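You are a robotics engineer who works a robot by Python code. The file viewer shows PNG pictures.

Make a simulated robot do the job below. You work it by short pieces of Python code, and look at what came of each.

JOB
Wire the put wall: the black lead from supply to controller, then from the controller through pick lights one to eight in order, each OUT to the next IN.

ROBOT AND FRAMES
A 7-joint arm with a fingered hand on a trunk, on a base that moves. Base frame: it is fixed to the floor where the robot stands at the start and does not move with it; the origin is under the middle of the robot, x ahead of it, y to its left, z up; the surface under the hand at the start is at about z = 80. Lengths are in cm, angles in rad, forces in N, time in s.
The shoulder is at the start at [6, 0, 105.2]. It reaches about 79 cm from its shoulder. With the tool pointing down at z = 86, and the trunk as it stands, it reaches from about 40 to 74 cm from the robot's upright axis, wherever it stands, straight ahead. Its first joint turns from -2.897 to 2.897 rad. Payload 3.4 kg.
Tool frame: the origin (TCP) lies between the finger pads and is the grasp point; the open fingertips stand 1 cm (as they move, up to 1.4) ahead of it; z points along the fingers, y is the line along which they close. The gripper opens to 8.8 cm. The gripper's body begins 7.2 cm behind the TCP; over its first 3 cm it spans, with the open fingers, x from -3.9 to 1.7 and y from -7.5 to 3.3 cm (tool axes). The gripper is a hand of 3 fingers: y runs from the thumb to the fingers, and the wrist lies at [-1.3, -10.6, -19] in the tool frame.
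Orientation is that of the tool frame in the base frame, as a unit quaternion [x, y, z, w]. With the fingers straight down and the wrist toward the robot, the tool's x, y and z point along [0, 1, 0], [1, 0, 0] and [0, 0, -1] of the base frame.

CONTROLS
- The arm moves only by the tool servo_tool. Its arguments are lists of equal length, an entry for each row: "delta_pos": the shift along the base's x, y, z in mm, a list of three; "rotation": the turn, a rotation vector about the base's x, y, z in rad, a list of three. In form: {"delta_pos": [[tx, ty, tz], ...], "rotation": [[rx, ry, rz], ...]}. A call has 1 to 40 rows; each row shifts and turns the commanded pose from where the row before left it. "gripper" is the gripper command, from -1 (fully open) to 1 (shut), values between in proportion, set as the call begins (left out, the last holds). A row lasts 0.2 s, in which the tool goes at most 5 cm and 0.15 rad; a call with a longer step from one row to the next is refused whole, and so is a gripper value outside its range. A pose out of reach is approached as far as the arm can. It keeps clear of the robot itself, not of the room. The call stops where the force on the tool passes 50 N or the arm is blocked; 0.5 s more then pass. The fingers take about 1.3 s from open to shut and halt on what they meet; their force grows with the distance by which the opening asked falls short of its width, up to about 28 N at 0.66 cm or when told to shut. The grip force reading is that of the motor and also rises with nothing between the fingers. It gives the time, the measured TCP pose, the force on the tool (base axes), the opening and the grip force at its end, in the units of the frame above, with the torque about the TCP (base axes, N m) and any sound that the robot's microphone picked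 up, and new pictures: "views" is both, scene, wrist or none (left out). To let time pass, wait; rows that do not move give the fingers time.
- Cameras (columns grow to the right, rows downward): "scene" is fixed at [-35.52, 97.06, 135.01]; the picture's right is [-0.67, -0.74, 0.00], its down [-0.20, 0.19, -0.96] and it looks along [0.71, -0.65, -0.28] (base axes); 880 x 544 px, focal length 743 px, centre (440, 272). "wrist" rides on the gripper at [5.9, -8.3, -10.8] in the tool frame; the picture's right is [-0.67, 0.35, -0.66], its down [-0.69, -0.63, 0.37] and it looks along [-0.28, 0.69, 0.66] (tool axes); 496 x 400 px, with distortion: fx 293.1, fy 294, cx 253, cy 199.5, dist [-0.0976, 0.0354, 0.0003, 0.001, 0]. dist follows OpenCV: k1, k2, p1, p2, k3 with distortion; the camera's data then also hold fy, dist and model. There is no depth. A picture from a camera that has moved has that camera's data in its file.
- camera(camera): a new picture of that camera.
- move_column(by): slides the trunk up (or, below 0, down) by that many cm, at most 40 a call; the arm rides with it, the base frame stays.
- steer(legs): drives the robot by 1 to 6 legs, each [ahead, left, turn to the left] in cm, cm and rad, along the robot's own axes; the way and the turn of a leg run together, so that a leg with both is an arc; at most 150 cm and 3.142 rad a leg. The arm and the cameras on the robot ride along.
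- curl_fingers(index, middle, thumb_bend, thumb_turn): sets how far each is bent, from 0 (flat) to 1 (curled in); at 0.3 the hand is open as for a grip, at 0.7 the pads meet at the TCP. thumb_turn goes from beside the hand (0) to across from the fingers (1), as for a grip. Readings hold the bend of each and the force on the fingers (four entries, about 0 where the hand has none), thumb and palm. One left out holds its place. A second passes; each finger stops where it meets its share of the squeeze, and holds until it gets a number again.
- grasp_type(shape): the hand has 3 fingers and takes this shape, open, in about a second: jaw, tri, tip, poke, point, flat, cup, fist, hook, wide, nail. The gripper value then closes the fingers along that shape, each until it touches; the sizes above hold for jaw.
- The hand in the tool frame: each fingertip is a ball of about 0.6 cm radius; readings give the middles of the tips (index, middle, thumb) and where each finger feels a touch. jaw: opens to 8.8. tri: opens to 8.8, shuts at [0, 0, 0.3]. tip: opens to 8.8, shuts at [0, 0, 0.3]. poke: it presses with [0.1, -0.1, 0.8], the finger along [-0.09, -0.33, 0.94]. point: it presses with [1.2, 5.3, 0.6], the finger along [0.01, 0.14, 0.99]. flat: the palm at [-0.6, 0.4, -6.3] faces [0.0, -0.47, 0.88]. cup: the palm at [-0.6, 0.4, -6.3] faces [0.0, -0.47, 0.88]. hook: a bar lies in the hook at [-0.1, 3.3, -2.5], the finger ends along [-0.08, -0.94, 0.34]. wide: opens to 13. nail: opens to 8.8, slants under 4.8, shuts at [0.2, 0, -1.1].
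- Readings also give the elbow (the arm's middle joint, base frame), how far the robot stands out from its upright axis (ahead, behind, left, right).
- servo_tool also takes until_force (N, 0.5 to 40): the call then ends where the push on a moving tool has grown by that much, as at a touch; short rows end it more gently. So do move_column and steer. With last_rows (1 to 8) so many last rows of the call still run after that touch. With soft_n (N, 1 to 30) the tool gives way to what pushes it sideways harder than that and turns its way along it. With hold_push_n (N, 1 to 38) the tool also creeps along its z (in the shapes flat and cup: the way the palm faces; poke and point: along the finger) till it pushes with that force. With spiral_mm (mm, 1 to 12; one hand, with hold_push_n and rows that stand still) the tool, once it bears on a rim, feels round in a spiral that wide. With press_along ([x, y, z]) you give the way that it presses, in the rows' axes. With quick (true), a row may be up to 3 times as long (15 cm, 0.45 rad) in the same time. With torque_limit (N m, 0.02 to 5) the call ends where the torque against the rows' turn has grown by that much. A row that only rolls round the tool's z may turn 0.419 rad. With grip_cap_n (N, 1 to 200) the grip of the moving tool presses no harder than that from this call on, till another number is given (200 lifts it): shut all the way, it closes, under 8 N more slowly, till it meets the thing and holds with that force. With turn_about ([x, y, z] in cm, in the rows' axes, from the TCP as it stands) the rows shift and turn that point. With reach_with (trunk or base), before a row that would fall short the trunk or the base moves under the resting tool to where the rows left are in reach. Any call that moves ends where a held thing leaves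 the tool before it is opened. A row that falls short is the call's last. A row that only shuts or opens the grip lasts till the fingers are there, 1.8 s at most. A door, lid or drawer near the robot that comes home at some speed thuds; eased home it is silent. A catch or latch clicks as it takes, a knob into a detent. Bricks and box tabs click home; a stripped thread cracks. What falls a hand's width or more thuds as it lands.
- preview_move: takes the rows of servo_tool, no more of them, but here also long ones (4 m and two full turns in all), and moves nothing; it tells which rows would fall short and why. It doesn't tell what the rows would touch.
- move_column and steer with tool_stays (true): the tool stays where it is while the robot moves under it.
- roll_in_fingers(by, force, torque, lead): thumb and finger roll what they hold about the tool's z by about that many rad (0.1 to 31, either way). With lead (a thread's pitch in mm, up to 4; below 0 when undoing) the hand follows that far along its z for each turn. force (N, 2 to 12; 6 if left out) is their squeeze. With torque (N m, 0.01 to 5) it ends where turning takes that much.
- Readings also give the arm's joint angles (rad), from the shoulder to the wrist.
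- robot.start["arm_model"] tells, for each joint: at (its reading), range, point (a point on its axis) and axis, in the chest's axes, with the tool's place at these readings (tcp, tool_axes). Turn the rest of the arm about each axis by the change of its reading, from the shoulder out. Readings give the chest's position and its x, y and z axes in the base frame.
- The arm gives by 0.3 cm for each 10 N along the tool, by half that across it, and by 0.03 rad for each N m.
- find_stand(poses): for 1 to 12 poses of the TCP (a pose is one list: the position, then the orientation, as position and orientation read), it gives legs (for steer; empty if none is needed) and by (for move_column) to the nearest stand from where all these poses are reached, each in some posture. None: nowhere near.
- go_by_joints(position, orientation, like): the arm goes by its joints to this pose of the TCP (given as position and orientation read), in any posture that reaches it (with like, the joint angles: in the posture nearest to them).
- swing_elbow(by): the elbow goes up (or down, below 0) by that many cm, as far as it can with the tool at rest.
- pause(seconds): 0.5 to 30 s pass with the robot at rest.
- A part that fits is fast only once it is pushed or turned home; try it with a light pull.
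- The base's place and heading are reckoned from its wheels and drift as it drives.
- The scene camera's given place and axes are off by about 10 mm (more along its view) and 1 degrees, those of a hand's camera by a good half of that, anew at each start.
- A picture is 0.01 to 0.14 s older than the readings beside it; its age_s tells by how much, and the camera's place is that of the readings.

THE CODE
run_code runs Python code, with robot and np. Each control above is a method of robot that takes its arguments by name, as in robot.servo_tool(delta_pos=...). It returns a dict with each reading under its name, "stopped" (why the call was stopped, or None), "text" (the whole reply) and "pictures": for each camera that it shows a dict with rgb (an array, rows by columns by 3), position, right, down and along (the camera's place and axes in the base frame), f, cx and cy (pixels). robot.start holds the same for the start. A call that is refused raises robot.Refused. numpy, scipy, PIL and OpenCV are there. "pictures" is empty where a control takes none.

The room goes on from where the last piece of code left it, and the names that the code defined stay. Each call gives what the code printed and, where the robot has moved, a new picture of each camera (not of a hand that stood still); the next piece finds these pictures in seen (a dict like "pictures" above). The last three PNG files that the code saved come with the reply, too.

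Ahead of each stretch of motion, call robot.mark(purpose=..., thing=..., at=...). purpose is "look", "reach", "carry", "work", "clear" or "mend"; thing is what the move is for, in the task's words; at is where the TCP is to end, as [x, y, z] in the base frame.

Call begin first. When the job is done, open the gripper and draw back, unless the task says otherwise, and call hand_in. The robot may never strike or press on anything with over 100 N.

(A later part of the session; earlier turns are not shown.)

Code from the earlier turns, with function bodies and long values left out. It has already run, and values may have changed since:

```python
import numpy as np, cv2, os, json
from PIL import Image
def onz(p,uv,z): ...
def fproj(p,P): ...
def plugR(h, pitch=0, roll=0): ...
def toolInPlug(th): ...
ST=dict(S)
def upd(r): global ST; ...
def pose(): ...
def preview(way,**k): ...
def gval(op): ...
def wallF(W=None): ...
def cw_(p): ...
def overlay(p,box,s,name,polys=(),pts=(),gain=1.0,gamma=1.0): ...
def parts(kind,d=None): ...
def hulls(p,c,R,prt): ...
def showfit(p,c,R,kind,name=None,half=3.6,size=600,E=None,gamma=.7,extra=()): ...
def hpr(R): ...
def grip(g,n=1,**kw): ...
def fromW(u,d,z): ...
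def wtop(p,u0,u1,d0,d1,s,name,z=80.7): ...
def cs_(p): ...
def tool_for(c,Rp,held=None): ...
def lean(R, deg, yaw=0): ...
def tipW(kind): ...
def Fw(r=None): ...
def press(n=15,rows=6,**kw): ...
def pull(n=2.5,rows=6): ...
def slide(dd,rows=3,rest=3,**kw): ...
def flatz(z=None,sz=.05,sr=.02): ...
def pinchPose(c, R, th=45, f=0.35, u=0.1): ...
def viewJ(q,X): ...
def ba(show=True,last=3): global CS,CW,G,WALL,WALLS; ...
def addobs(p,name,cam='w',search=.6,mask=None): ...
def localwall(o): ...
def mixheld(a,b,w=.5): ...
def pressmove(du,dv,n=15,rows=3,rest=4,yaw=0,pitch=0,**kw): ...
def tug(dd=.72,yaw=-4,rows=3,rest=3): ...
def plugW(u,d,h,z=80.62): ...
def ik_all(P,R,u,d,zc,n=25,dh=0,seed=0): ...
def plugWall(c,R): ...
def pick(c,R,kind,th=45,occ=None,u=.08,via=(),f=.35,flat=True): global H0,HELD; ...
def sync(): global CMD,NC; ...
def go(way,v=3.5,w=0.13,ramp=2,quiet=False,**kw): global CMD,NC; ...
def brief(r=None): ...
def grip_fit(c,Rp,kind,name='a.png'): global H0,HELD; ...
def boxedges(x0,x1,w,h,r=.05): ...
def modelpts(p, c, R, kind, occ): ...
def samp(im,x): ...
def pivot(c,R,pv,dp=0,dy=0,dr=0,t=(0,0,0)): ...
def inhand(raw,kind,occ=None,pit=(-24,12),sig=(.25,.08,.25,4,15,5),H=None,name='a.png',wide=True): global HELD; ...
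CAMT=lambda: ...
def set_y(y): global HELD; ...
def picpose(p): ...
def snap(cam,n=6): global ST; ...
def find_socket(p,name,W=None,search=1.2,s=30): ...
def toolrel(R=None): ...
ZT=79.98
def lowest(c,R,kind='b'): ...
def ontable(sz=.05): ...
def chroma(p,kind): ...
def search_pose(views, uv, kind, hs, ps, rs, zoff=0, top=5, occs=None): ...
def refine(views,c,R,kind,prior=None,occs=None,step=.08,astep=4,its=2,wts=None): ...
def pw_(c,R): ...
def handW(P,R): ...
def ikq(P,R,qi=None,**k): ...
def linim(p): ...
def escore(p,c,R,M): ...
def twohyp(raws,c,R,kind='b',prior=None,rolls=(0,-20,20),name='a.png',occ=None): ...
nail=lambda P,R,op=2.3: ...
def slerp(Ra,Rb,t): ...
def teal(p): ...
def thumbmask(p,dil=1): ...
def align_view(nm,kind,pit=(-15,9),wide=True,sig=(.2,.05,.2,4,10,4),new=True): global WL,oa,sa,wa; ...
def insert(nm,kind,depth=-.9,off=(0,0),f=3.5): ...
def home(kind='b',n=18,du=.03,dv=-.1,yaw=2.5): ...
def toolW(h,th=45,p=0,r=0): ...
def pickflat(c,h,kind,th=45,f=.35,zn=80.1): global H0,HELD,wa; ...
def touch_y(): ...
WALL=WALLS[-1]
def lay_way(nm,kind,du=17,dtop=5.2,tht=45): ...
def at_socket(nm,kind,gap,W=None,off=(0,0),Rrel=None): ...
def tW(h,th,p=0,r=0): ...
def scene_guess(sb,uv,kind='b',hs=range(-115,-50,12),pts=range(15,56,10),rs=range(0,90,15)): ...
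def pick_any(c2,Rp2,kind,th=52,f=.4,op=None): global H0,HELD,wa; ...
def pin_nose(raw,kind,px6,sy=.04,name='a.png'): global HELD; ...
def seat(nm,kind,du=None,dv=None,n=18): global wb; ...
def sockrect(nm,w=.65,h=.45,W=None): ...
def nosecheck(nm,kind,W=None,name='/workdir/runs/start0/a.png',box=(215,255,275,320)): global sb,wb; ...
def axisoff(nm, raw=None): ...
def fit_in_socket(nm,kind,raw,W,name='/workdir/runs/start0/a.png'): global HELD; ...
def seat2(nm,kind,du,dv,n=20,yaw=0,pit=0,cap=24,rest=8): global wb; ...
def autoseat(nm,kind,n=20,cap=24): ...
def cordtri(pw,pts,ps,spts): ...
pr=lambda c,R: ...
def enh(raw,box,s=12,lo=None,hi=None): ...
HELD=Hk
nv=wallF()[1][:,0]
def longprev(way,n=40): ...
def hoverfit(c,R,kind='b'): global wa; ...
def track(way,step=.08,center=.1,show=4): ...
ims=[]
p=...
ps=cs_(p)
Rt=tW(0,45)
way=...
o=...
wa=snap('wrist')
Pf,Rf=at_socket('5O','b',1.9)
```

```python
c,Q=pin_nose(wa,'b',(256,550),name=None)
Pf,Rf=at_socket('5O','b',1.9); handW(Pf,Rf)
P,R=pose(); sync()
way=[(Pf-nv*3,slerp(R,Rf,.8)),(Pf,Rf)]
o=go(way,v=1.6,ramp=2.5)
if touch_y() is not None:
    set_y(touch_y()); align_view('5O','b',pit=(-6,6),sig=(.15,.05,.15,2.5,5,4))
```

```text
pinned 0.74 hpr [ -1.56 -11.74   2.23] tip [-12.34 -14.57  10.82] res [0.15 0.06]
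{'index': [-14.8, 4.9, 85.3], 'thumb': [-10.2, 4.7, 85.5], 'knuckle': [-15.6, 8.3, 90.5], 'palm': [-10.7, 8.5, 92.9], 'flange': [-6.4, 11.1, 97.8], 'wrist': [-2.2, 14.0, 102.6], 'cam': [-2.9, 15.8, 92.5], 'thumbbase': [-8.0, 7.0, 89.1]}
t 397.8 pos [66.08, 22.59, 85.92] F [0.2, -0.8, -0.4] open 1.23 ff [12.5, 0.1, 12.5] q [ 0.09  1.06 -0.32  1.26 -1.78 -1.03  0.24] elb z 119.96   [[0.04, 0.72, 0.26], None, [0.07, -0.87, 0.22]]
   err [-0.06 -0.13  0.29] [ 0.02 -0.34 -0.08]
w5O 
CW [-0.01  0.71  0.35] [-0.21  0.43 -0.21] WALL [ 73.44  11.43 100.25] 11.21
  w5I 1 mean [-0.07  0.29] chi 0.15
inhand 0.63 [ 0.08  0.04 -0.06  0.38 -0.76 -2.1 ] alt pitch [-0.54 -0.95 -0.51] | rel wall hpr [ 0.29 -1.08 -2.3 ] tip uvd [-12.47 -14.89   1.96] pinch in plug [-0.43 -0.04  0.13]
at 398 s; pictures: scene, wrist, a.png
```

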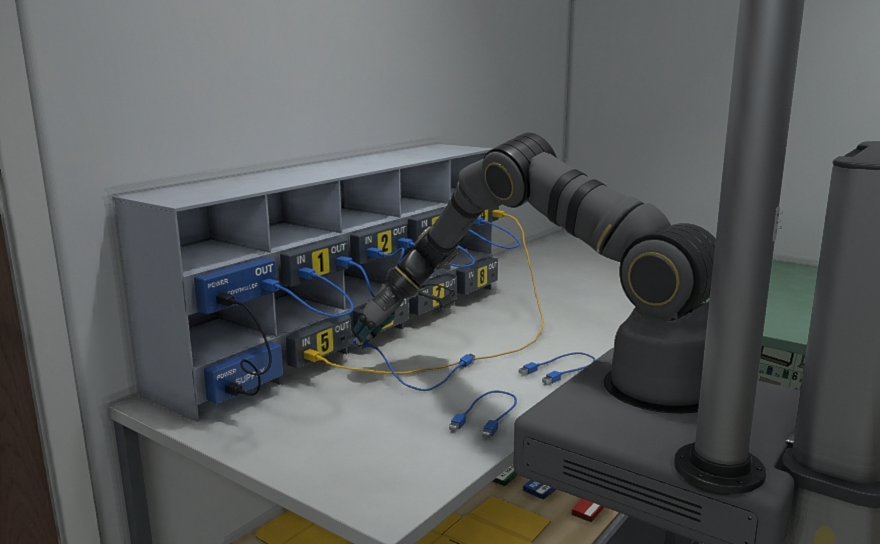

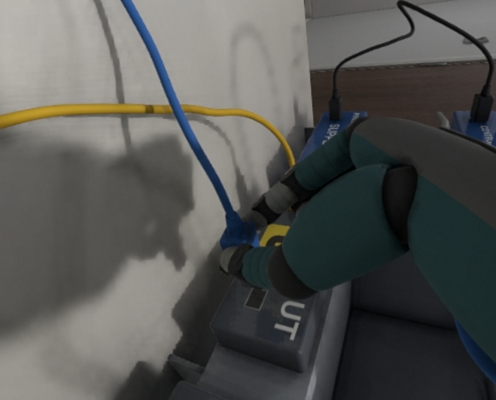

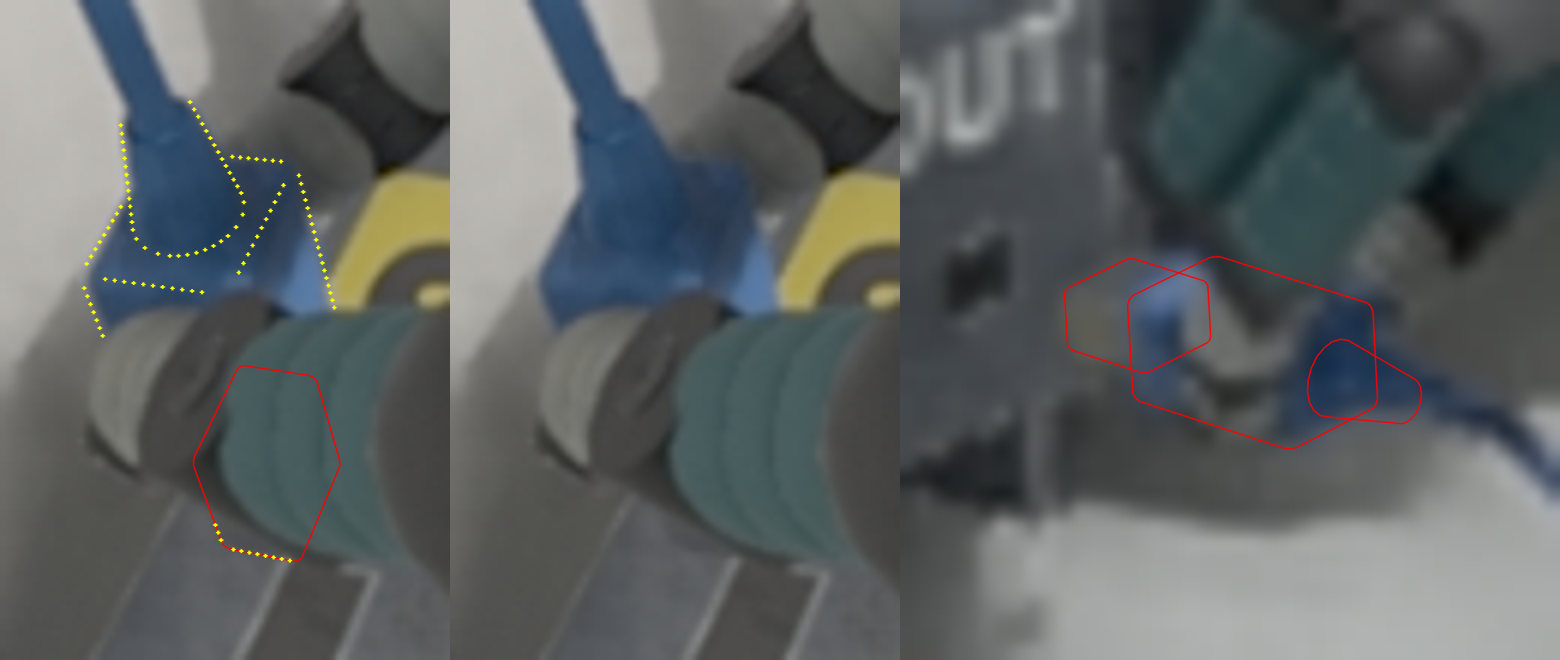

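```python
p=cw_(wa); P,Rt=pose(); c,Q=P+Rt@HELD[0],Rt@HELD[1]
box=(230,272,285,322)
a=overlay(wa,box,13,None,[(fproj(p,sockrect('5O',.69,.5,WALL)),(0,255,0)),(hulls(p,c,Q,parts('b'))[1][0],(255,0,0))],gamma=.6)
b=enh(wa,box,13,35,110)
Image.fromarray(np.concatenate([a,b],1)).save('/workdir/runs/start0/b.png'); print(fproj(p,sockrect('5O',.69,.5,WALL)))
```

```text
[[253.23 287.28]
 [244.31 306.09]
 [259.8  310.36]
 [268.14 290.9 ]]
at 398 s; pictures: b.png
```

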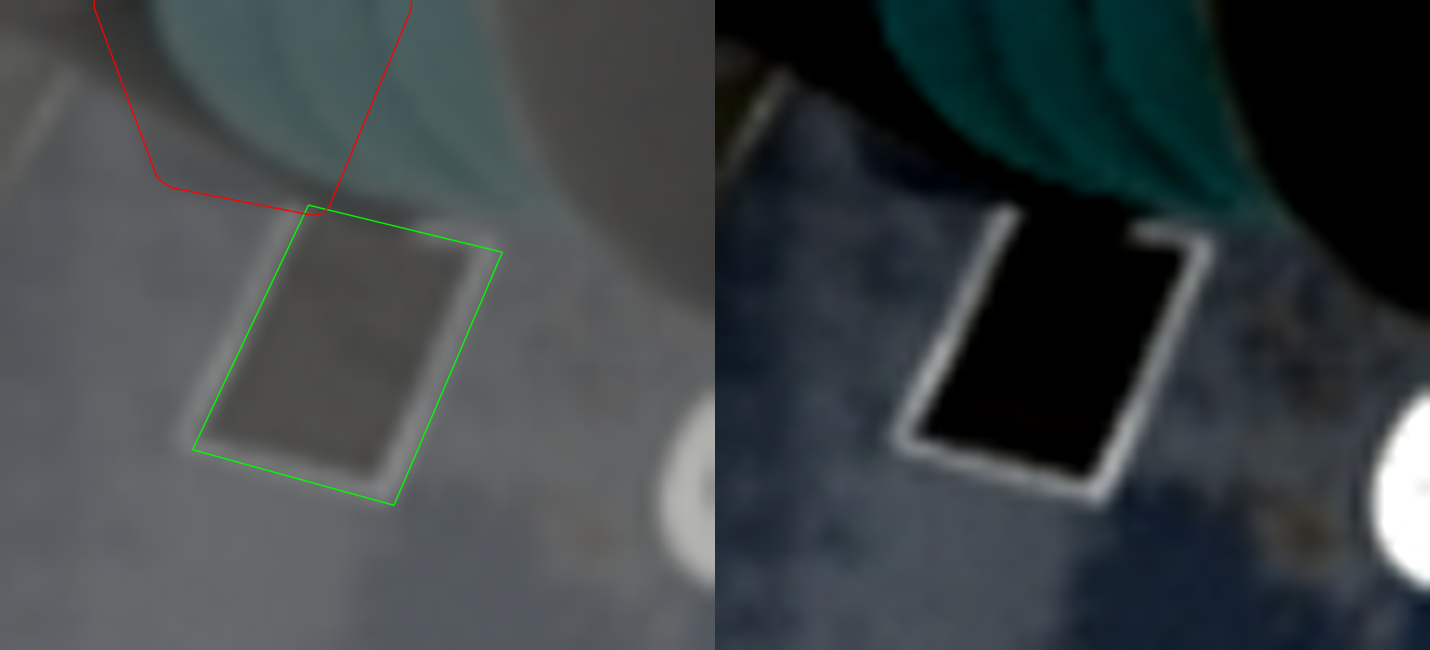

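```python
WL=WALL.copy()
o=insert('5O','b',off=(0,-.03)); nosecheck('5O','b',box=(220,255,280,320))
```

```text
t 399.8 pos [68.59, 23.18, 85.85] F [2.6, 0.5, -0.5] open 1.25 ff [12.7, 0.0, 12.2] q [ 0.12  1.18 -0.33  1.02 -1.81 -1.1   0.39] elb z 116.84 STOP stopped in row 7: the force on the tool changed by as much as was aske  [[0.08, 0.75, 0.31], None, [0.13, -0.9, 0.25]]
   err [-0.31 -0.12  0.24] [0.18 0.29 0.33]
tip [-12.46 -14.8   -0.57] F [ 0.02 -0.5  -2.65]
tip [-12.42 -15.03  -0.61] hpr [0.24 0.19 0.07]
at 400 s; pictures: scene, wrist, a.png
```

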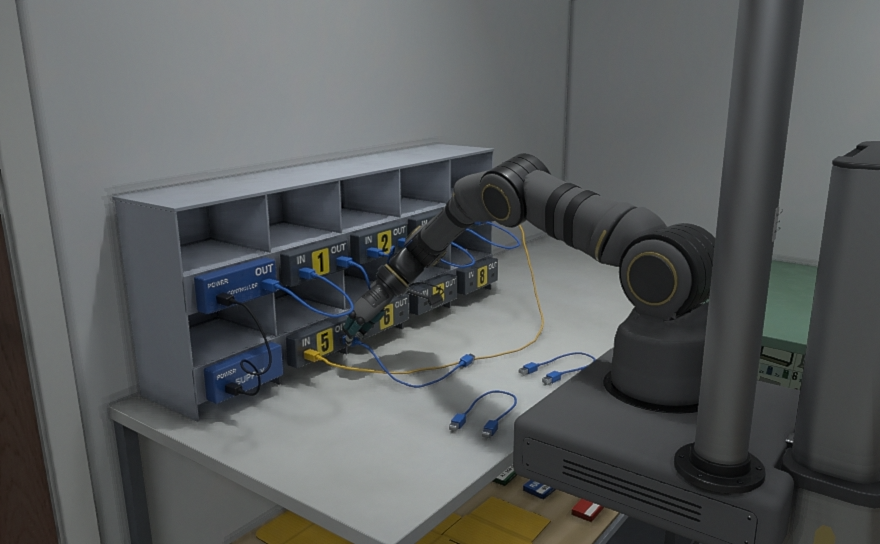

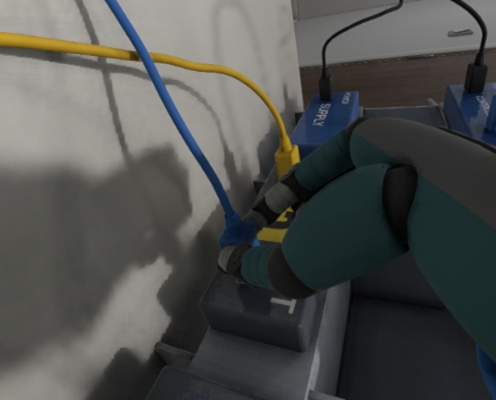

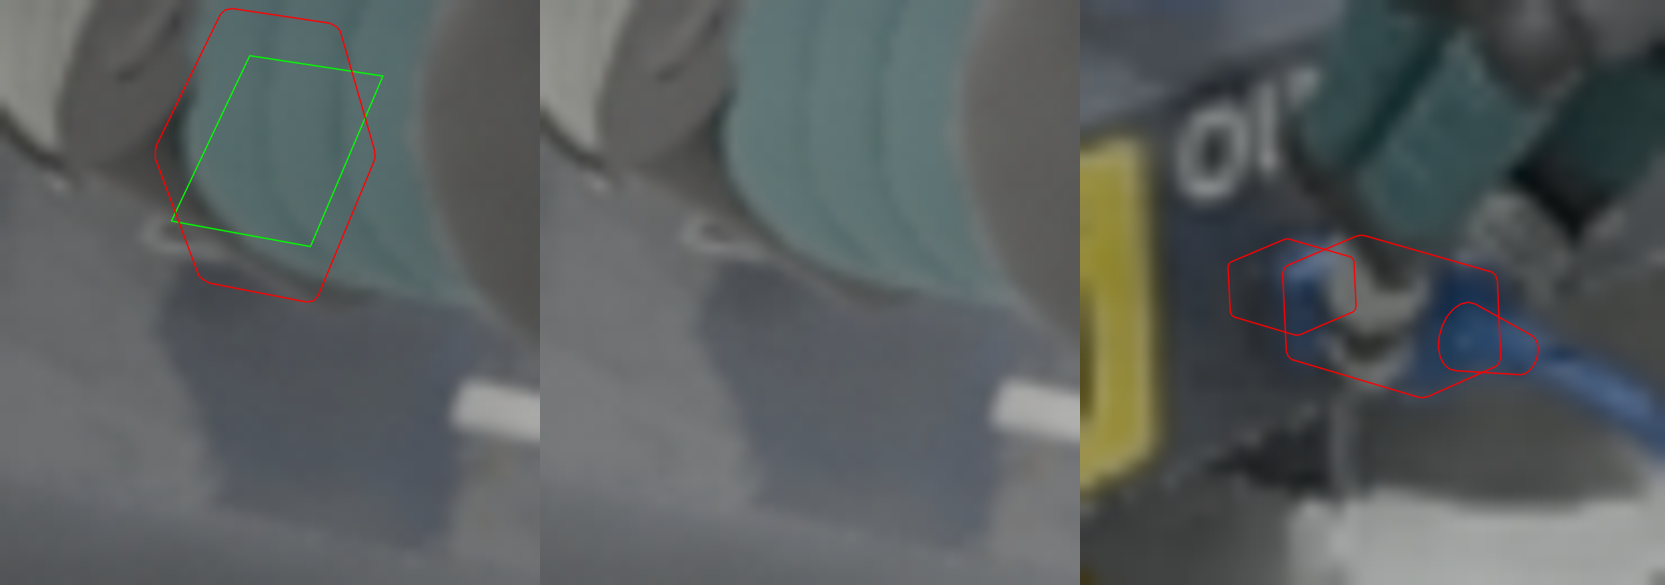

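```python
ok=seat2('5O','b',.02,-.08,20,yaw=2)
sb=snap('scene'); overlay(sb,(320,225,500,400),6,'/workdir/runs/start0/b.png',gamma=.65)
```

```text
t 402.8 pos [69.62, 23.48, 85.79] F [-14.99, -1.09, 0.0] open 1.1 ff [24.7, 0.0, 23.2] q [ 0.14  1.29 -0.34  0.82 -1.84 -1.16  0.47] elb z 114.36  HEARD snap [[0.13, 0.81, 0.31], None, [0.43, -0.87, 0.18]]
    {'the wrist leant on something, up to 6 N': ''}
tip [-12.67 -14.88  -1.64] F [-1.85  0.   14.92] end 18.22212475837976
t 404.2 pos [69.23, 23.1, 85.68] F [3.26, 0.34, 0.16] open 1.0 ff [22.0, 0.0, 22.2] q [ 0.12  1.22 -0.34  0.95 -1.82 -1.12  0.42] elb z 115.94   [[0.05, 0.79, 0.31], None, [0.09, -0.78, 0.28]]
    {'the wrist leant on something, up to 5 N': ''}
pull [ 0.3   0.16 -3.26]
at 404 s; pictures: scene, wrist, b.png
```

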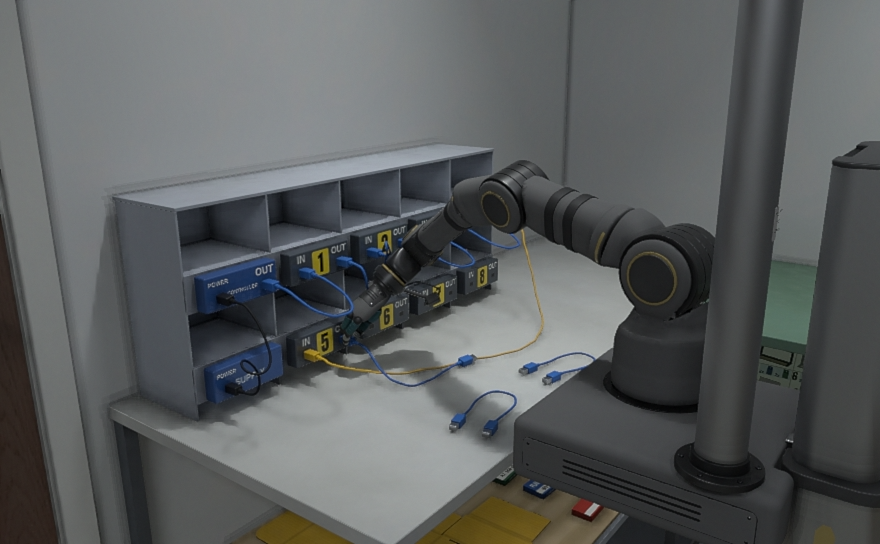

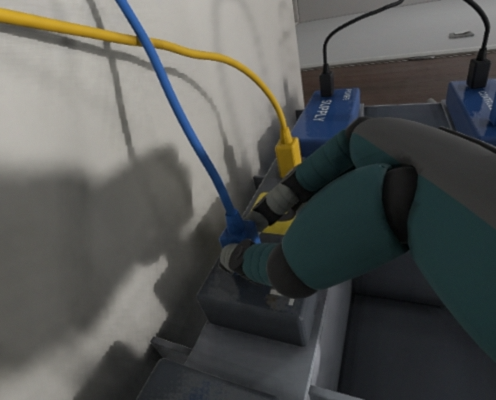

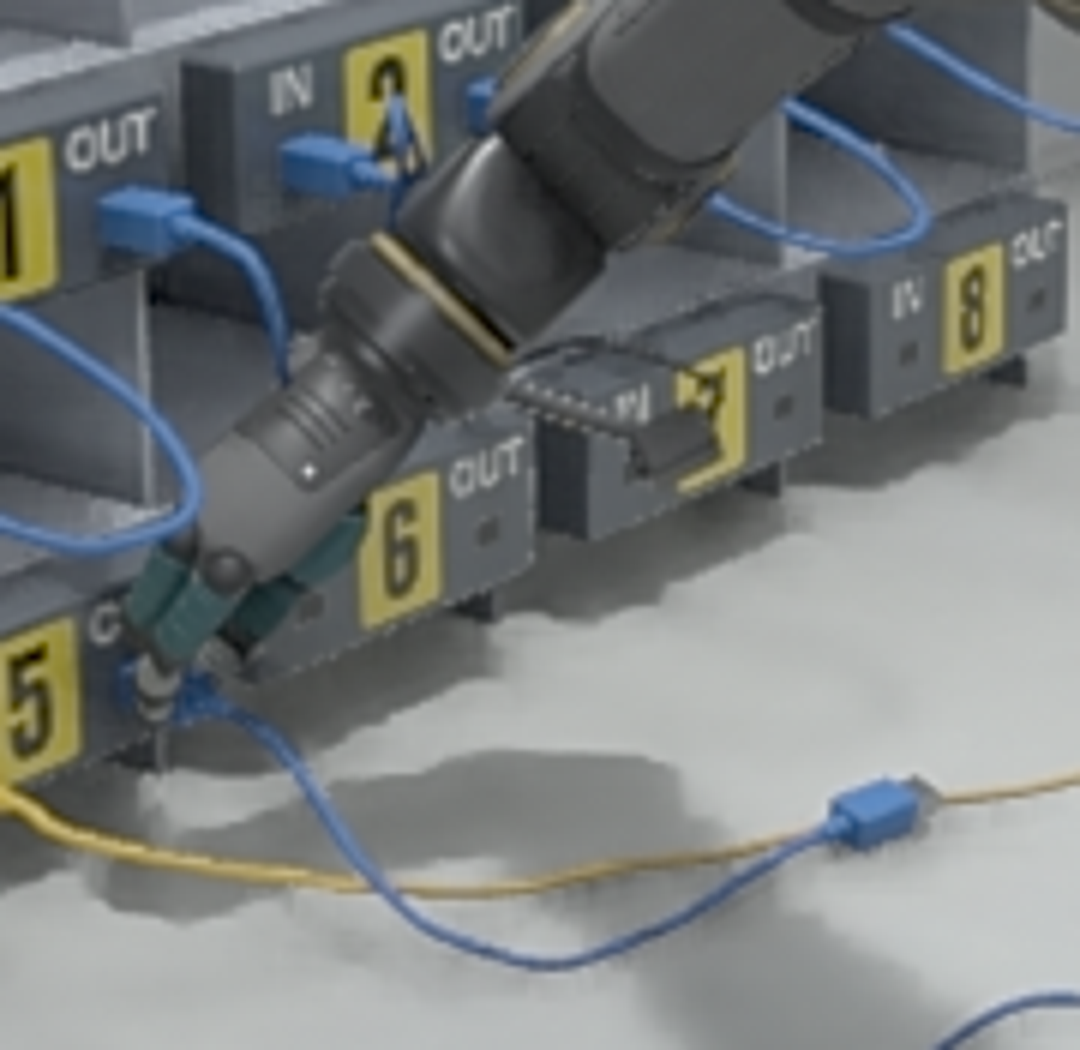

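```python
ps=cs_(sb)
cand=search_pose([ps],(466,360.5),'b',range(-110,-59,8),range(-12,13,6),range(-30,100,15),zoff=.15,top=8)
pr=lambda c,R:np.r_[(lowest(c,R)-ZT-.1)/.2]
out=[refine([ps],c,R,'b',pr) for s,c,R in cand]; out.sort(key=lambda a:-a[0])
for s,c,R in out[:6]: print(round(s,2),pw_(c,R))
Image.fromarray(np.concatenate([showfit(ps,c,R,'b',size=300,half=3.2) for s,c,R in out[:4]],1)).save('/workdir/runs/start0/a.png')
wtop(ps,-25,30,5,40,20,'/workdir/runs/start0/b.png',z=80.25)
```

```text
0.9 uvd [ 0.32 19.02] z 81.15 hpr [-95.39   3.4   30.38]
0.9 uvd [ 0.64 18.58] z 80.89 hpr [-106.98   -2.71    6.19]
0.9 uvd [ 0.44 18.73] z 81.00 hpr [-103.89   -2.17    8.08]
0.9 uvd [ 0.17 18.86] z 81.14 hpr [-104.67   -1.58   39.58]
0.89 uvd [ 0.74 18.5 ] z 80.84 hpr [-106.59   -2.38    6.6 ]
0.89 uvd [ 0.39 18.77] z 81.05 hpr [-103.94   -2.46   11.26]
at 404 s; pictures: a.png, b.png
```

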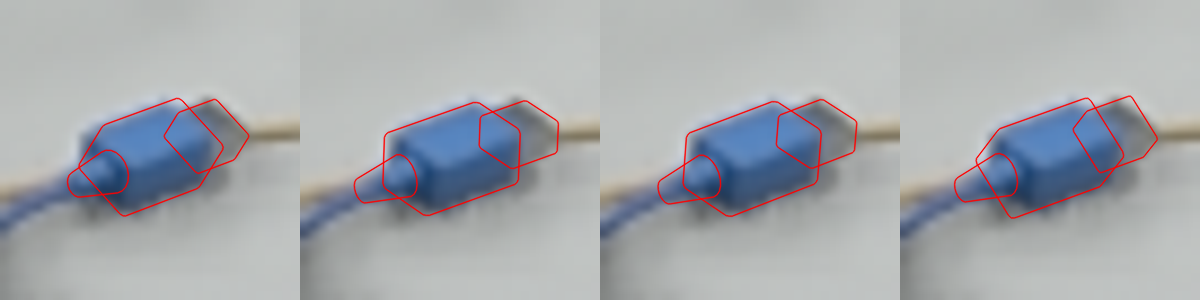

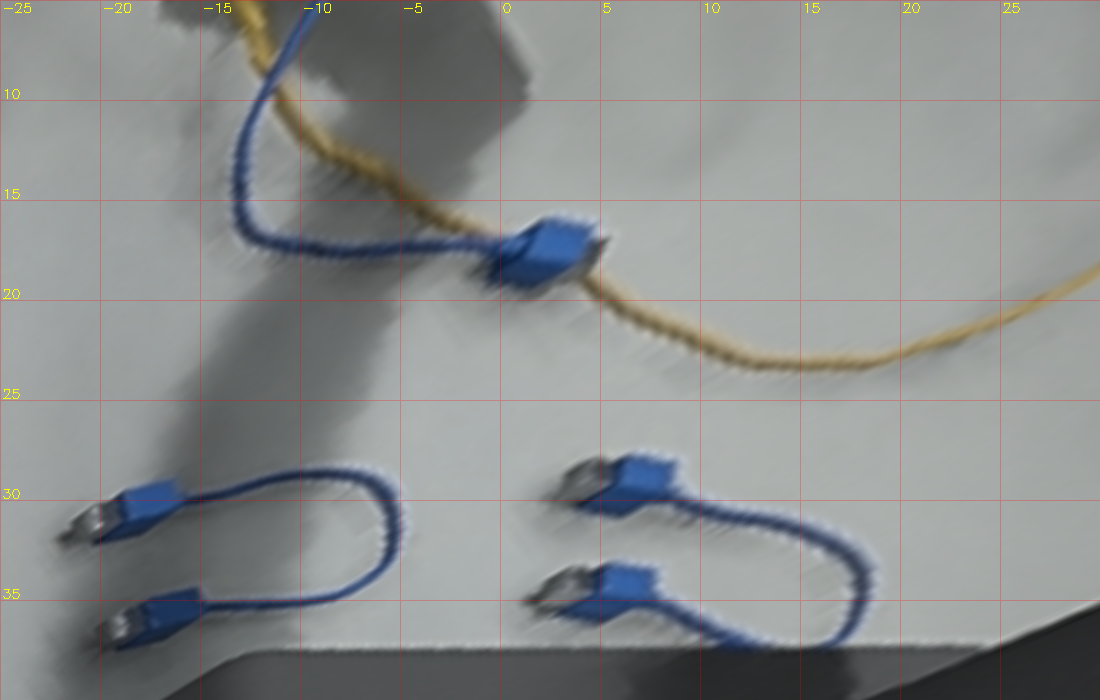

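```python
cg,Rg_=plugW(.6,18.6,-104,80.85); Pg,Rg=pinchPose(cg,Rg_,45)
P,R=pose()
way=[(P-nv*2.6+[0,0,1.7],R),(fromW(-12.5,12,87.5),tW(-2,42)),(fromW(-10,18,89),tW(-40,45)),(fromW(-4,19.5,87.5),tW(-88,45)),(Pg+[0,0,3]-Rg[:,2]*.8,Rg)]
o=preview(way+[(Pg,Rg)],v=3,w=.13,ramp=2.5)
if 'every row' in o['text']:
    robot.mark(purpose='clear',thing='plug in 5 OUT',at=way[1][0].tolist())
    grip(gval(3.3),grip_cap_n=15); sync(); P,R=pose(); way[0]=(P-nv*2.6+[0,0,1.7],R)
    robot.mark(purpose='reach',thing='free plug of the lead in 5 OUT',at=Pg.tolist())
    o=go(way,v=3,w=.13,ramp=2.5)
    wa=snap('wrist'); sa=snap('scene'); u=fproj(cw_(wa),cg)
    overlay(wa,(u[0]-50,u[1]-70,u[0]+50,u[1]+60),6,'/workdir/runs/start0/b.png',gamma=.7)
    outs=twohyp([wa,sa],cg,wallF()[1]@plugR(-104,0,8),prior=lambda c,R:np.r_[(lowest(c,R)-ZT-.05)/.15],rolls=(0,-10,12),name='/workdir/runs/start0/a.png')
```

```text
22 rows; every row is in reach
fingertips at the last pose, as now bent (base frame): [[56.2, 7.7, 80.9], [55.2, 10.9, 85.1], [54.1, 7.9, 80.9]]
t 405.8 pos [68.99, 23.28, 85.68] F [0.99, -0.03, 0.24] open 3.33 ff [0.1, 0.0, 0.0] q [ 0.12  1.22 -0.34  0.95 -1.82 -1.12  0.42] elb z 116.05   
t 410.3 pos [55.48, 8.42, 84.75] F [-1.0, -0.2, -0.1] open 3.37 ff [0.0, 0.0, 0.1] q [-0.44  0.88 -0.52  1.95  1.46 -0.48 -1.41] elb z 124.44   
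   err [0.11 0.06 0.01] [ 0.28 -0.16 -0.13]
0 [np.float64(0.796), np.float64(0.796), np.float64(0.796)] uvd [ 1.01 18.32] z 80.76 hpr [-101.81   -0.6    12.83] low 79.94
90 [np.float64(0.684), np.float64(0.677), np.float64(0.677)] uvd [ 1.04 18.3 ] z 80.73 hpr [-101.71    0.12   86.  ] low 79.91
at 410 s; pictures: scene, wrist, b.png, a.png
```

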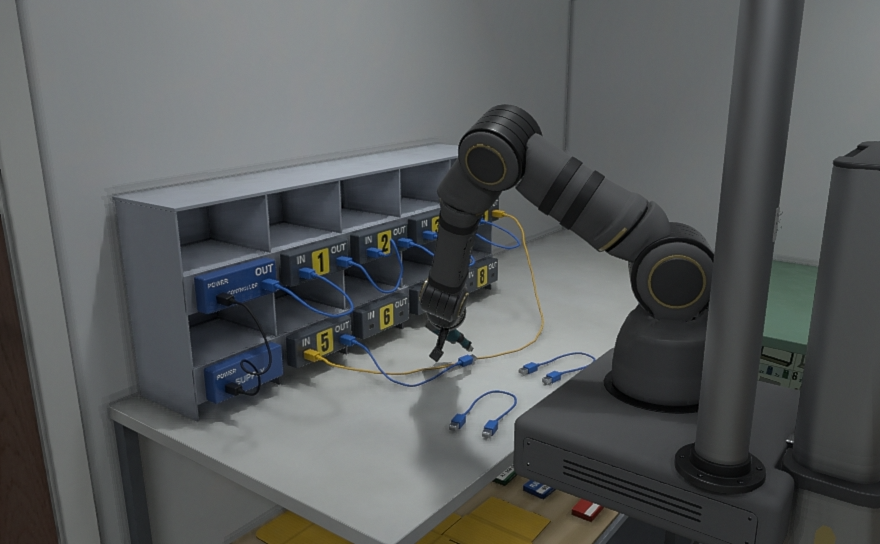

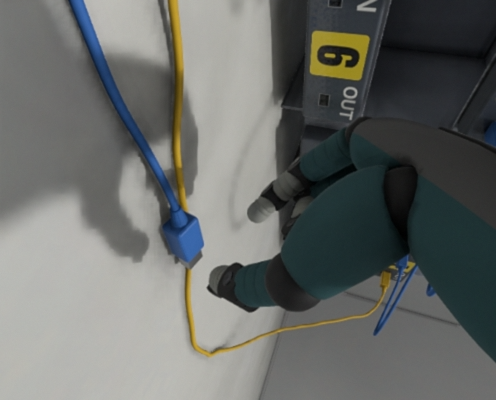

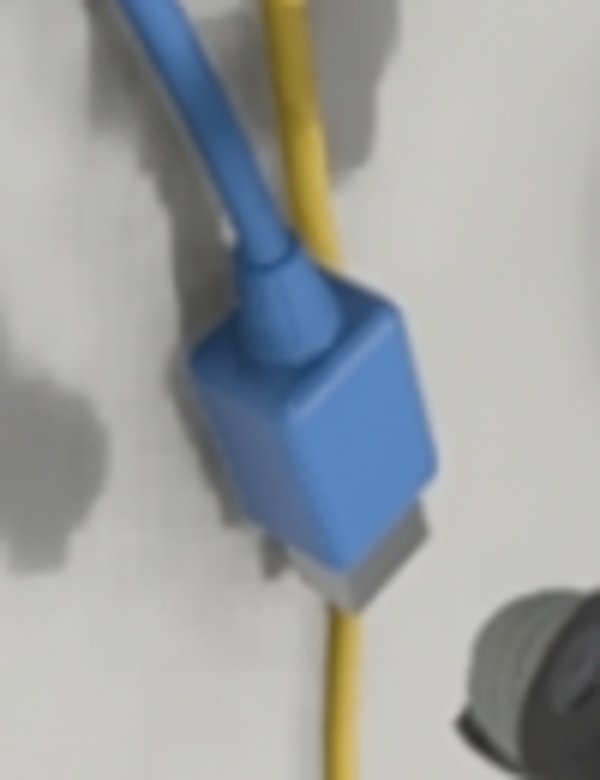

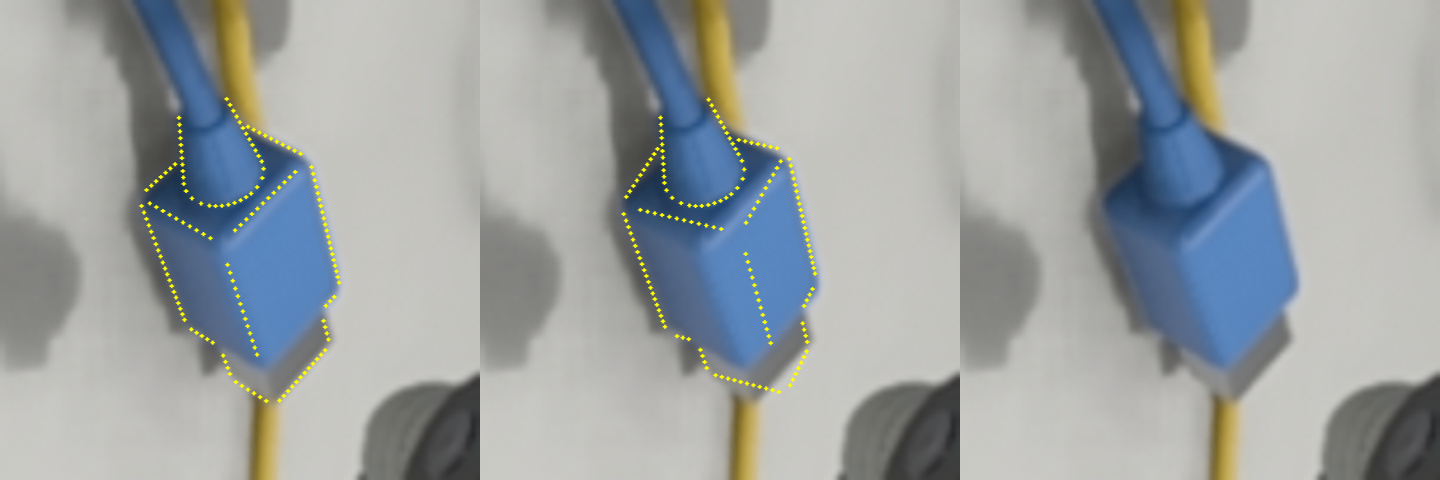

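```python
s,c2,R2=outs[0]; p=cw_(wa); Rh=wallF()[1]@plugR(-101.8)
for px in [(174,20),(179,120),(182,190),(185,212),(188.5,272),(189,300),(195,345)]:
    X=onz(p,np.array(px,float),80.22); print(px,(X-c2)@Rh)
Rp=wallF()[1]@plugR(-101.8,0,7); Pg,Rg=pinchPose(c2,Rp,48,f=.45,u=.15); handW(Pg,Rg); print(nail(Pg,Rg))
for s_ in (1,-1): print('closed tip',(Pg+Rg@np.array([0,s_*1.39,.3])-c2)@Rh,(Pg+Rg@np.array([0,s_*1.39,.3]))[2])
overlay(sa,(300,225,440,330),7,'/workdir/runs/start0/b.png',gamma=.65)
```

```text
(174, 20) [-10.05   3.59  -0.54]
(179, 120) [-5.81  2.56 -0.54]
(182, 190) [-2.04  1.51 -0.54]
(185, 212) [-0.49  1.29 -0.54]
(188.5, 272) [ 4.14  0.04 -0.54]
(189, 300) [ 6.6  -0.8  -0.54]
(195, 345) [12.56 -1.98 -0.54]
{'index': [1.0, 16.0, 81.2], 'thumb': [0.1, 20.5, 80.6], 'knuckle': [-3.5, 14.9, 85.5], 'palm': [-5.4, 19.8, 86.9], 'flange': [-10.1, 23.8, 90.2], 'wrist': [-15.1, 27.4, 93.4], 'cam': [-13.8, 25.4, 83.4], 'thumbbase': [-3.6, 22.4, 83.2]}
79.90440562339953
closed tip [-0.46  1.36  0.33] 81.09012893054457
closed tip [-0.46 -1.4  -0.01] 80.75133215587826
at 410 s; pictures: b.png
```

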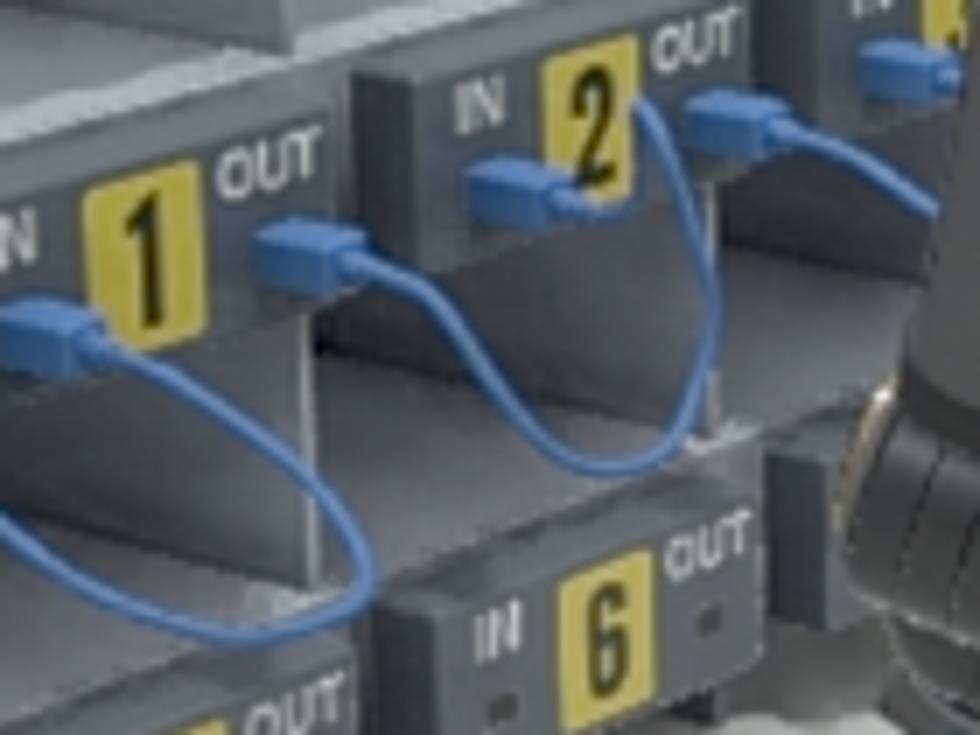

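```python
Rp=wallF()[1]@plugR(-101.8,0,5); Pg,Rg=pinchPose(c2,Rp,49,f=.45,u=.1); Pg[2]+=max(0,80.05-nail(Pg,Rg,2.1)); handW(Pg,Rg); print((Pg+Rg@np.array([0,0,.3])-c2)@R2)
o=go([(Pg,Rg)],v=1.2,ramp=1,until_force=2.5,gripper=gval(3.0))
if not o['stopped']:
    grip(1,grip_cap_n=15)
    if touch_y() is not None:
        wa=snap('wrist'); P,R=pose(); Rq=wallF()[1]@plugR(-101.8,0,8); HELD=(R.T@(c2+Rq[:,1]*((P-c2)@Rq[:,1]+touch_y())-P),R.T@Rq)
        c,Q=inhand(wa,'b',occ=thumbmask(wa,3),pit=(-6,6),wide=False,sig=(.15,.04,.15,3,4,4),name='/workdir/runs/start0/a.png'); H0=HELD; print('HELD',HELD[0],hpr(toolInPlug(45)@HELD[1]))
```

```text
{'index': [1.0, 16.0, 81.2], 'thumb': [0.1, 20.5, 80.8], 'knuckle': [-3.6, 14.7, 85.3], 'palm': [-5.5, 19.6, 87.0], 'flange': [-10.2, 23.4, 90.3], 'wrist': [-15.3, 26.9, 93.6], 'cam': [-13.8, 25.3, 83.5], 'thumbbase': [-3.6, 22.3, 83.4]}
[-0.46  0.04  0.2 ]
t 412.4 pos [55.72, 7.52, 81.13] F [1.2, -0.4, -0.4] open 2.98 ff [0.1, 0.0, 0.0] q [-0.44  1.05 -0.5   1.92  1.24 -0.6  -1.09] elb z 120.25   
   err [ 0.07 -0.05 -0.02] [-0.08 -0.1   0.15]
t 413.8 pos [55.77, 7.36, 81.42] F [0.11, -0.27, 0.8] open 1.38 ff [12.5, 0.0, 12.7] q [-0.45  1.05 -0.51  1.92  1.25 -0.6  -1.1 ] elb z 120.76   [[0.59, 0.59, 0.29], None, [-0.01, -0.92, 0.18]]
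inhand 0.43 [-0.18  0.01  0.08  1.32 -0.78  0.89] alt pitch [-0.86 -0.42  3.09] | rel wall hpr [-100.61   -0.96    8.89] tip uvd [  3.25 -19.37  18.75] pinch in plug [-0.33  0.    0.41]
HELD [ 0.09 -0.1   0.81] [1.36 3.37 3.63]
at 414 s; pictures: scene, wrist, a.png
```

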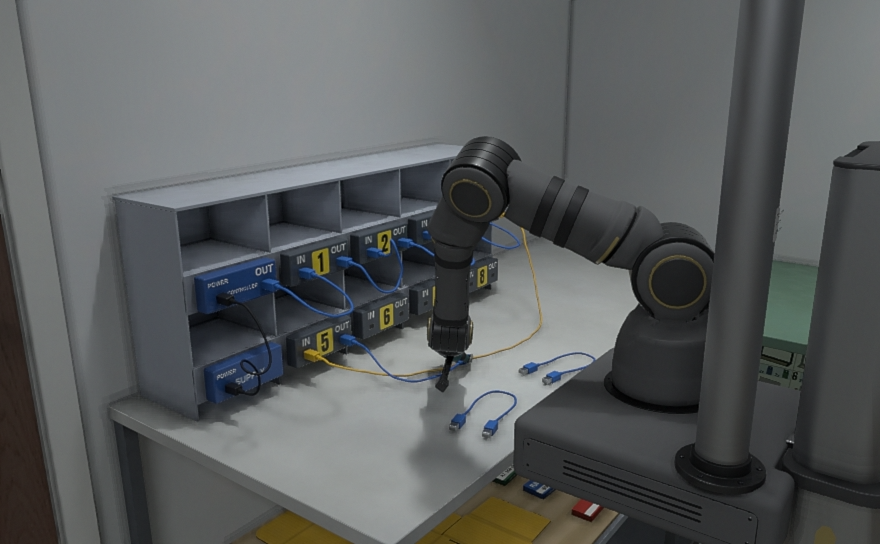

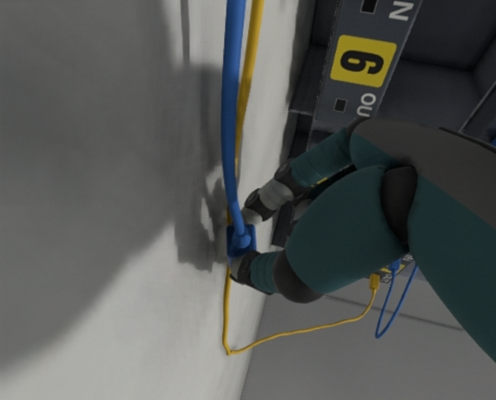

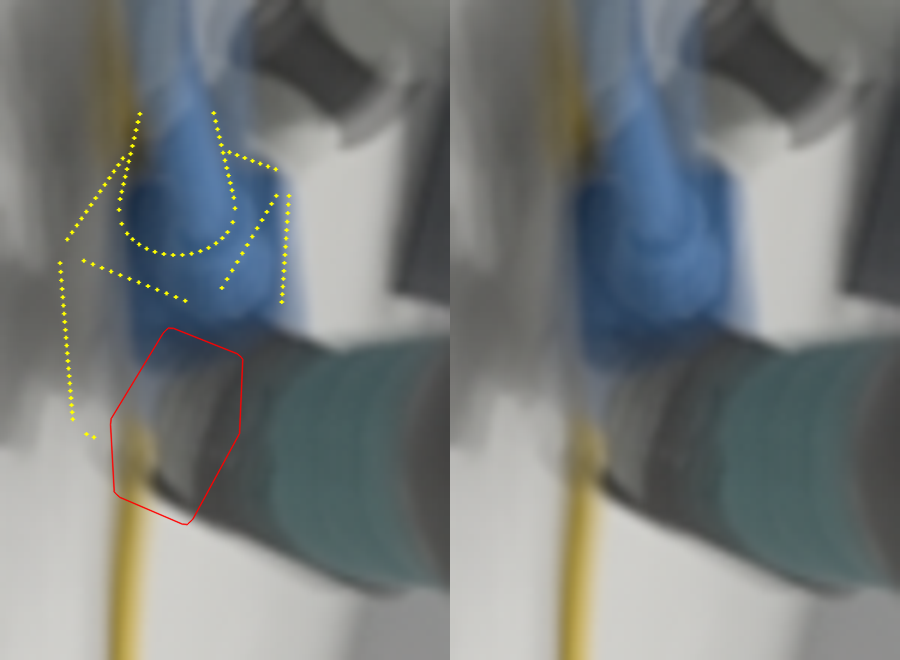

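```python
wa=snap('wrist'); sa=snap('scene')
a=overlay(wa,(195,175,295,315),5,None,gamma=.7); b=overlay(sa,(430,335,500,400),10.77,None,gamma=.7)
Image.fromarray(np.concatenate([a,cv2.resize(b,(754,700))],1)).save('/workdir/runs/start0/b.png')
print(ST['fingertips'],ST['bend'],ST['touch'])
```

```text
[[0.68, 0.89, 0.28], [-0.78, -0.35, -4.26], [-0.16, -1.35, 0.2]] [0.68, 0.95, 0.62, 1.0] [[0.59, 0.59, 0.29], None, [-0.01, -0.92, 0.18]]
at 415 s; pictures: b.png
```

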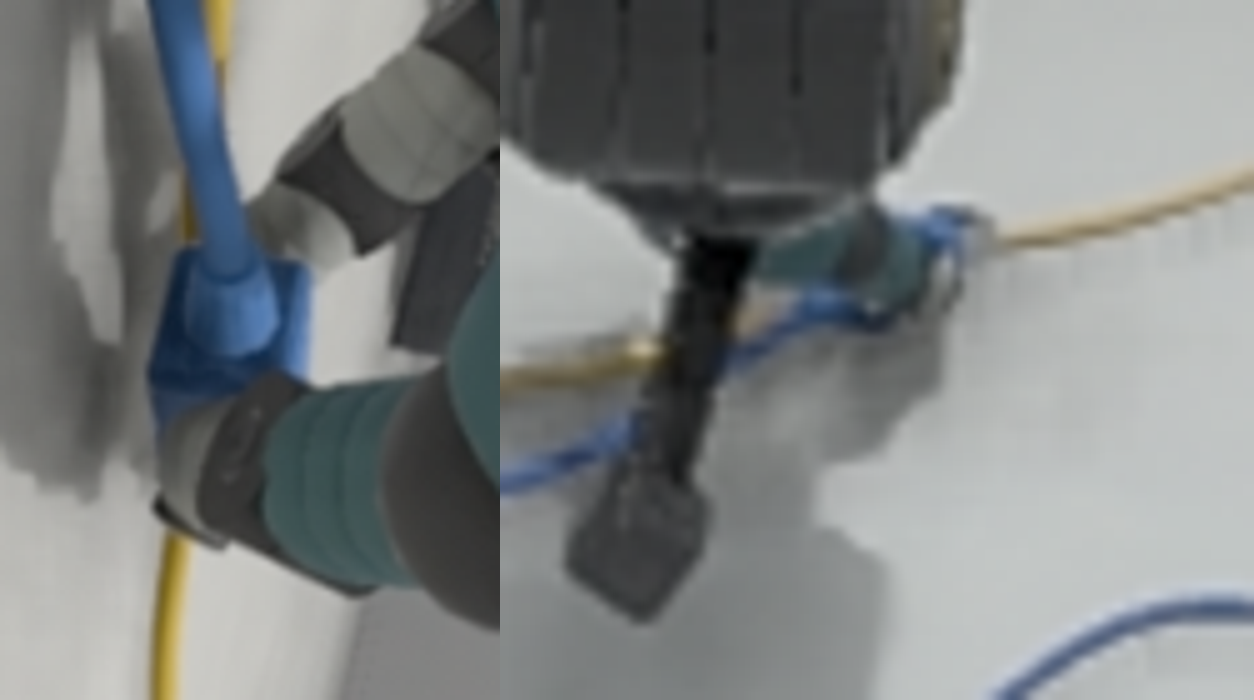

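```python
o=upd(robot.pause(seconds=.5)); brief(o); print(o['fingertips'],o['bend'])
wa=snap('wrist'); p=cw_(wa); P,Rt=pose(); occ=thumbmask(wa,3); t=np.array(o['fingertips']); mid=(t[0]+t[2])/2; cand=[]
for dy in range(-6,25,5):
  for dp in range(-15,10,5):
    for dr in range(-30,16,7):
        Q=Rt@toolInPlug(49).T@plugR(dy,dp,dr)
        for f in(.1,.45,.8):
            for uu in(0,.3):
                c=P+Rt@mid+Q[:,0]*f-Q[:,2]*uu
                M=modelpts(p,c,Q,'b',occ); cand.append((max(escore(p,c+p['right']*a+p['down']*b,Q,M) for a in(-.08,0,.08) for b in(-.08,0,.08)),c,Q))
cand.sort(key=lambda a:-a[0])
pr=lambda c,R:np.r_[((P+Rt@mid-c)@R[:,1])/.06]
out=[refine([p],c,Q,'b',pr,occs=[occ],step=.06,astep=3) for s,c,Q in cand[:8]]; out.sort(key=lambda a:-a[0])
for s,c,Q in out[:5]: print(round(s,3),pw_(c,Q),'low %.2f'%lowest(c,Q),'rel',hpr(toolInPlug(49)@Rt.T@Q),'index',(P+Rt@t[0]-c)@Q,'thumb',(P+Rt@t[2]-c)@Q)
s,c,Q=out[0]; M=modelpts(p,c,Q,'b',occ)
a=overlay(wa,(205,195,280,305),6,None,[(hulls(p,c,Q,parts('b'))[1][0],(255,0,0))],[(fproj(p,c+M[0]@Q.T),(255,255,0))],gamma=.6); b=overlay(wa,(205,195,280,305),6,None,gamma=.6)
Image.fromarray(np.concatenate([a,b],1)).save('/workdir/runs/start0/a.png')
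```

```text
t 415.1 pos [55.74, 7.6, 81.13] F [-0.37, 0.35, 0.41] open 0.65 ff [15.3, 0.0, 15.3] q [-0.45  1.05 -0.5   1.92  1.25 -0.6  -1.09] elb z 120.28   [[0.06, 0.62, 0.41], None, [-0.31, -1.03, 0.25]]
[[0.06, 0.7, 0.41], [-0.72, -0.23, -4.99], [-0.43, -1.4, 0.2]] [0.67, 1.0, 0.64, 1.0]
0.863 uvd [ 1.01 18.7 ] z 80.99 hpr [-101.02   -4.16   -6.5 ] low 80.16 rel [  1.25  -4.12 -11.57] index [-0.49  1.08  0.04] thumb [-0.33 -1.08  0.1 ]
0.859 uvd [ 1.03 18.69] z 80.99 hpr [-100.96   -3.96   -6.39] low 80.16 rel [  1.3   -3.92 -11.46] index [-0.5   1.07  0.04] thumb [-0.35 -1.09  0.11]
0.859 uvd [ 1.01 18.69] z 80.98 hpr [-100.61   -3.69   -6.04] low 80.16 rel [  1.62  -3.62 -11.11] index [-0.47  1.08  0.03] thumb [-0.34 -1.08  0.12]
0.854 uvd [ 1.03 18.68] z 80.97 hpr [-100.19   -3.07   -6.68] low 80.16 rel [  1.98  -2.96 -11.75] index [-0.48  1.06  0.05] thumb [-0.37 -1.1   0.11]
0.846 uvd [ 1.   18.62] z 80.95 hpr [-96.18  -1.97  -5.49] low 80.17 rel [  5.88  -1.52 -10.53] index [-0.37  1.04  0.03] thumb [-0.4  -1.12  0.15]
at 415 s; pictures: scene, wrist, a.png
```

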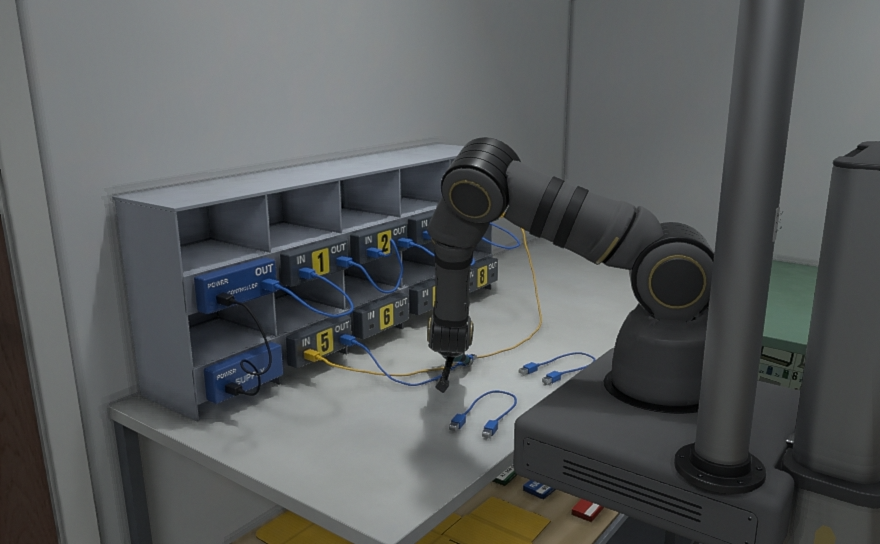

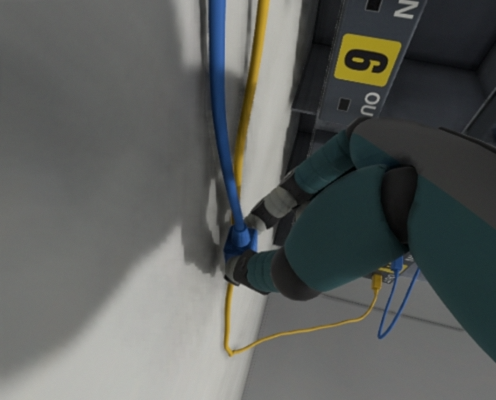

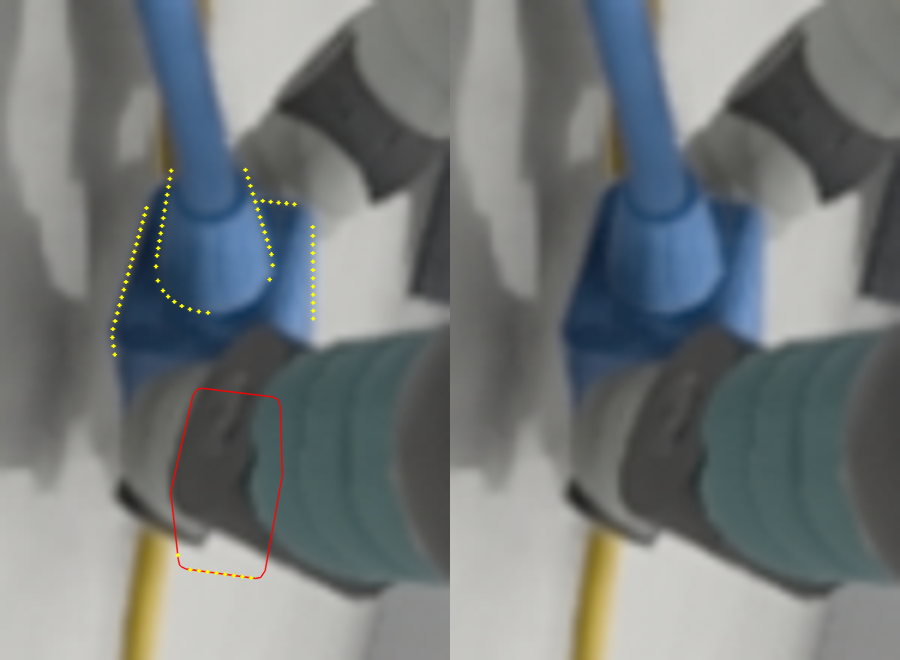

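```python
robot.mark(purpose='mend',thing='skewed pinch on the free plug',at=pose()[0].tolist())
o=grip(1,n=3,grip_cap_n=6); print(o['fingertips'],o['bend'])
wa=snap('wrist'); overlay(wa,(205,195,280,305),6,'/workdir/runs/start0/a.png',gamma=.6)
```

```text
t 416.2 pos [55.73, 7.62, 81.12] F [-0.37, -0.38, 1.44] open 0.4 ff [8.3, 0.1, 8.3] q [-0.45  1.05 -0.5   1.92  1.25 -0.6  -1.09] elb z 120.28   [[0.0, 0.56, 0.39], None, [-0.18, -1.0, 0.33]]
[[-0.02, 0.88, 0.37], [-0.72, -0.23, -4.99], [-0.25, -1.41, 0.37]] [0.64, 1.0, 0.67, 1.0]
at 416 s; pictures: scene, wrist, a.png
```

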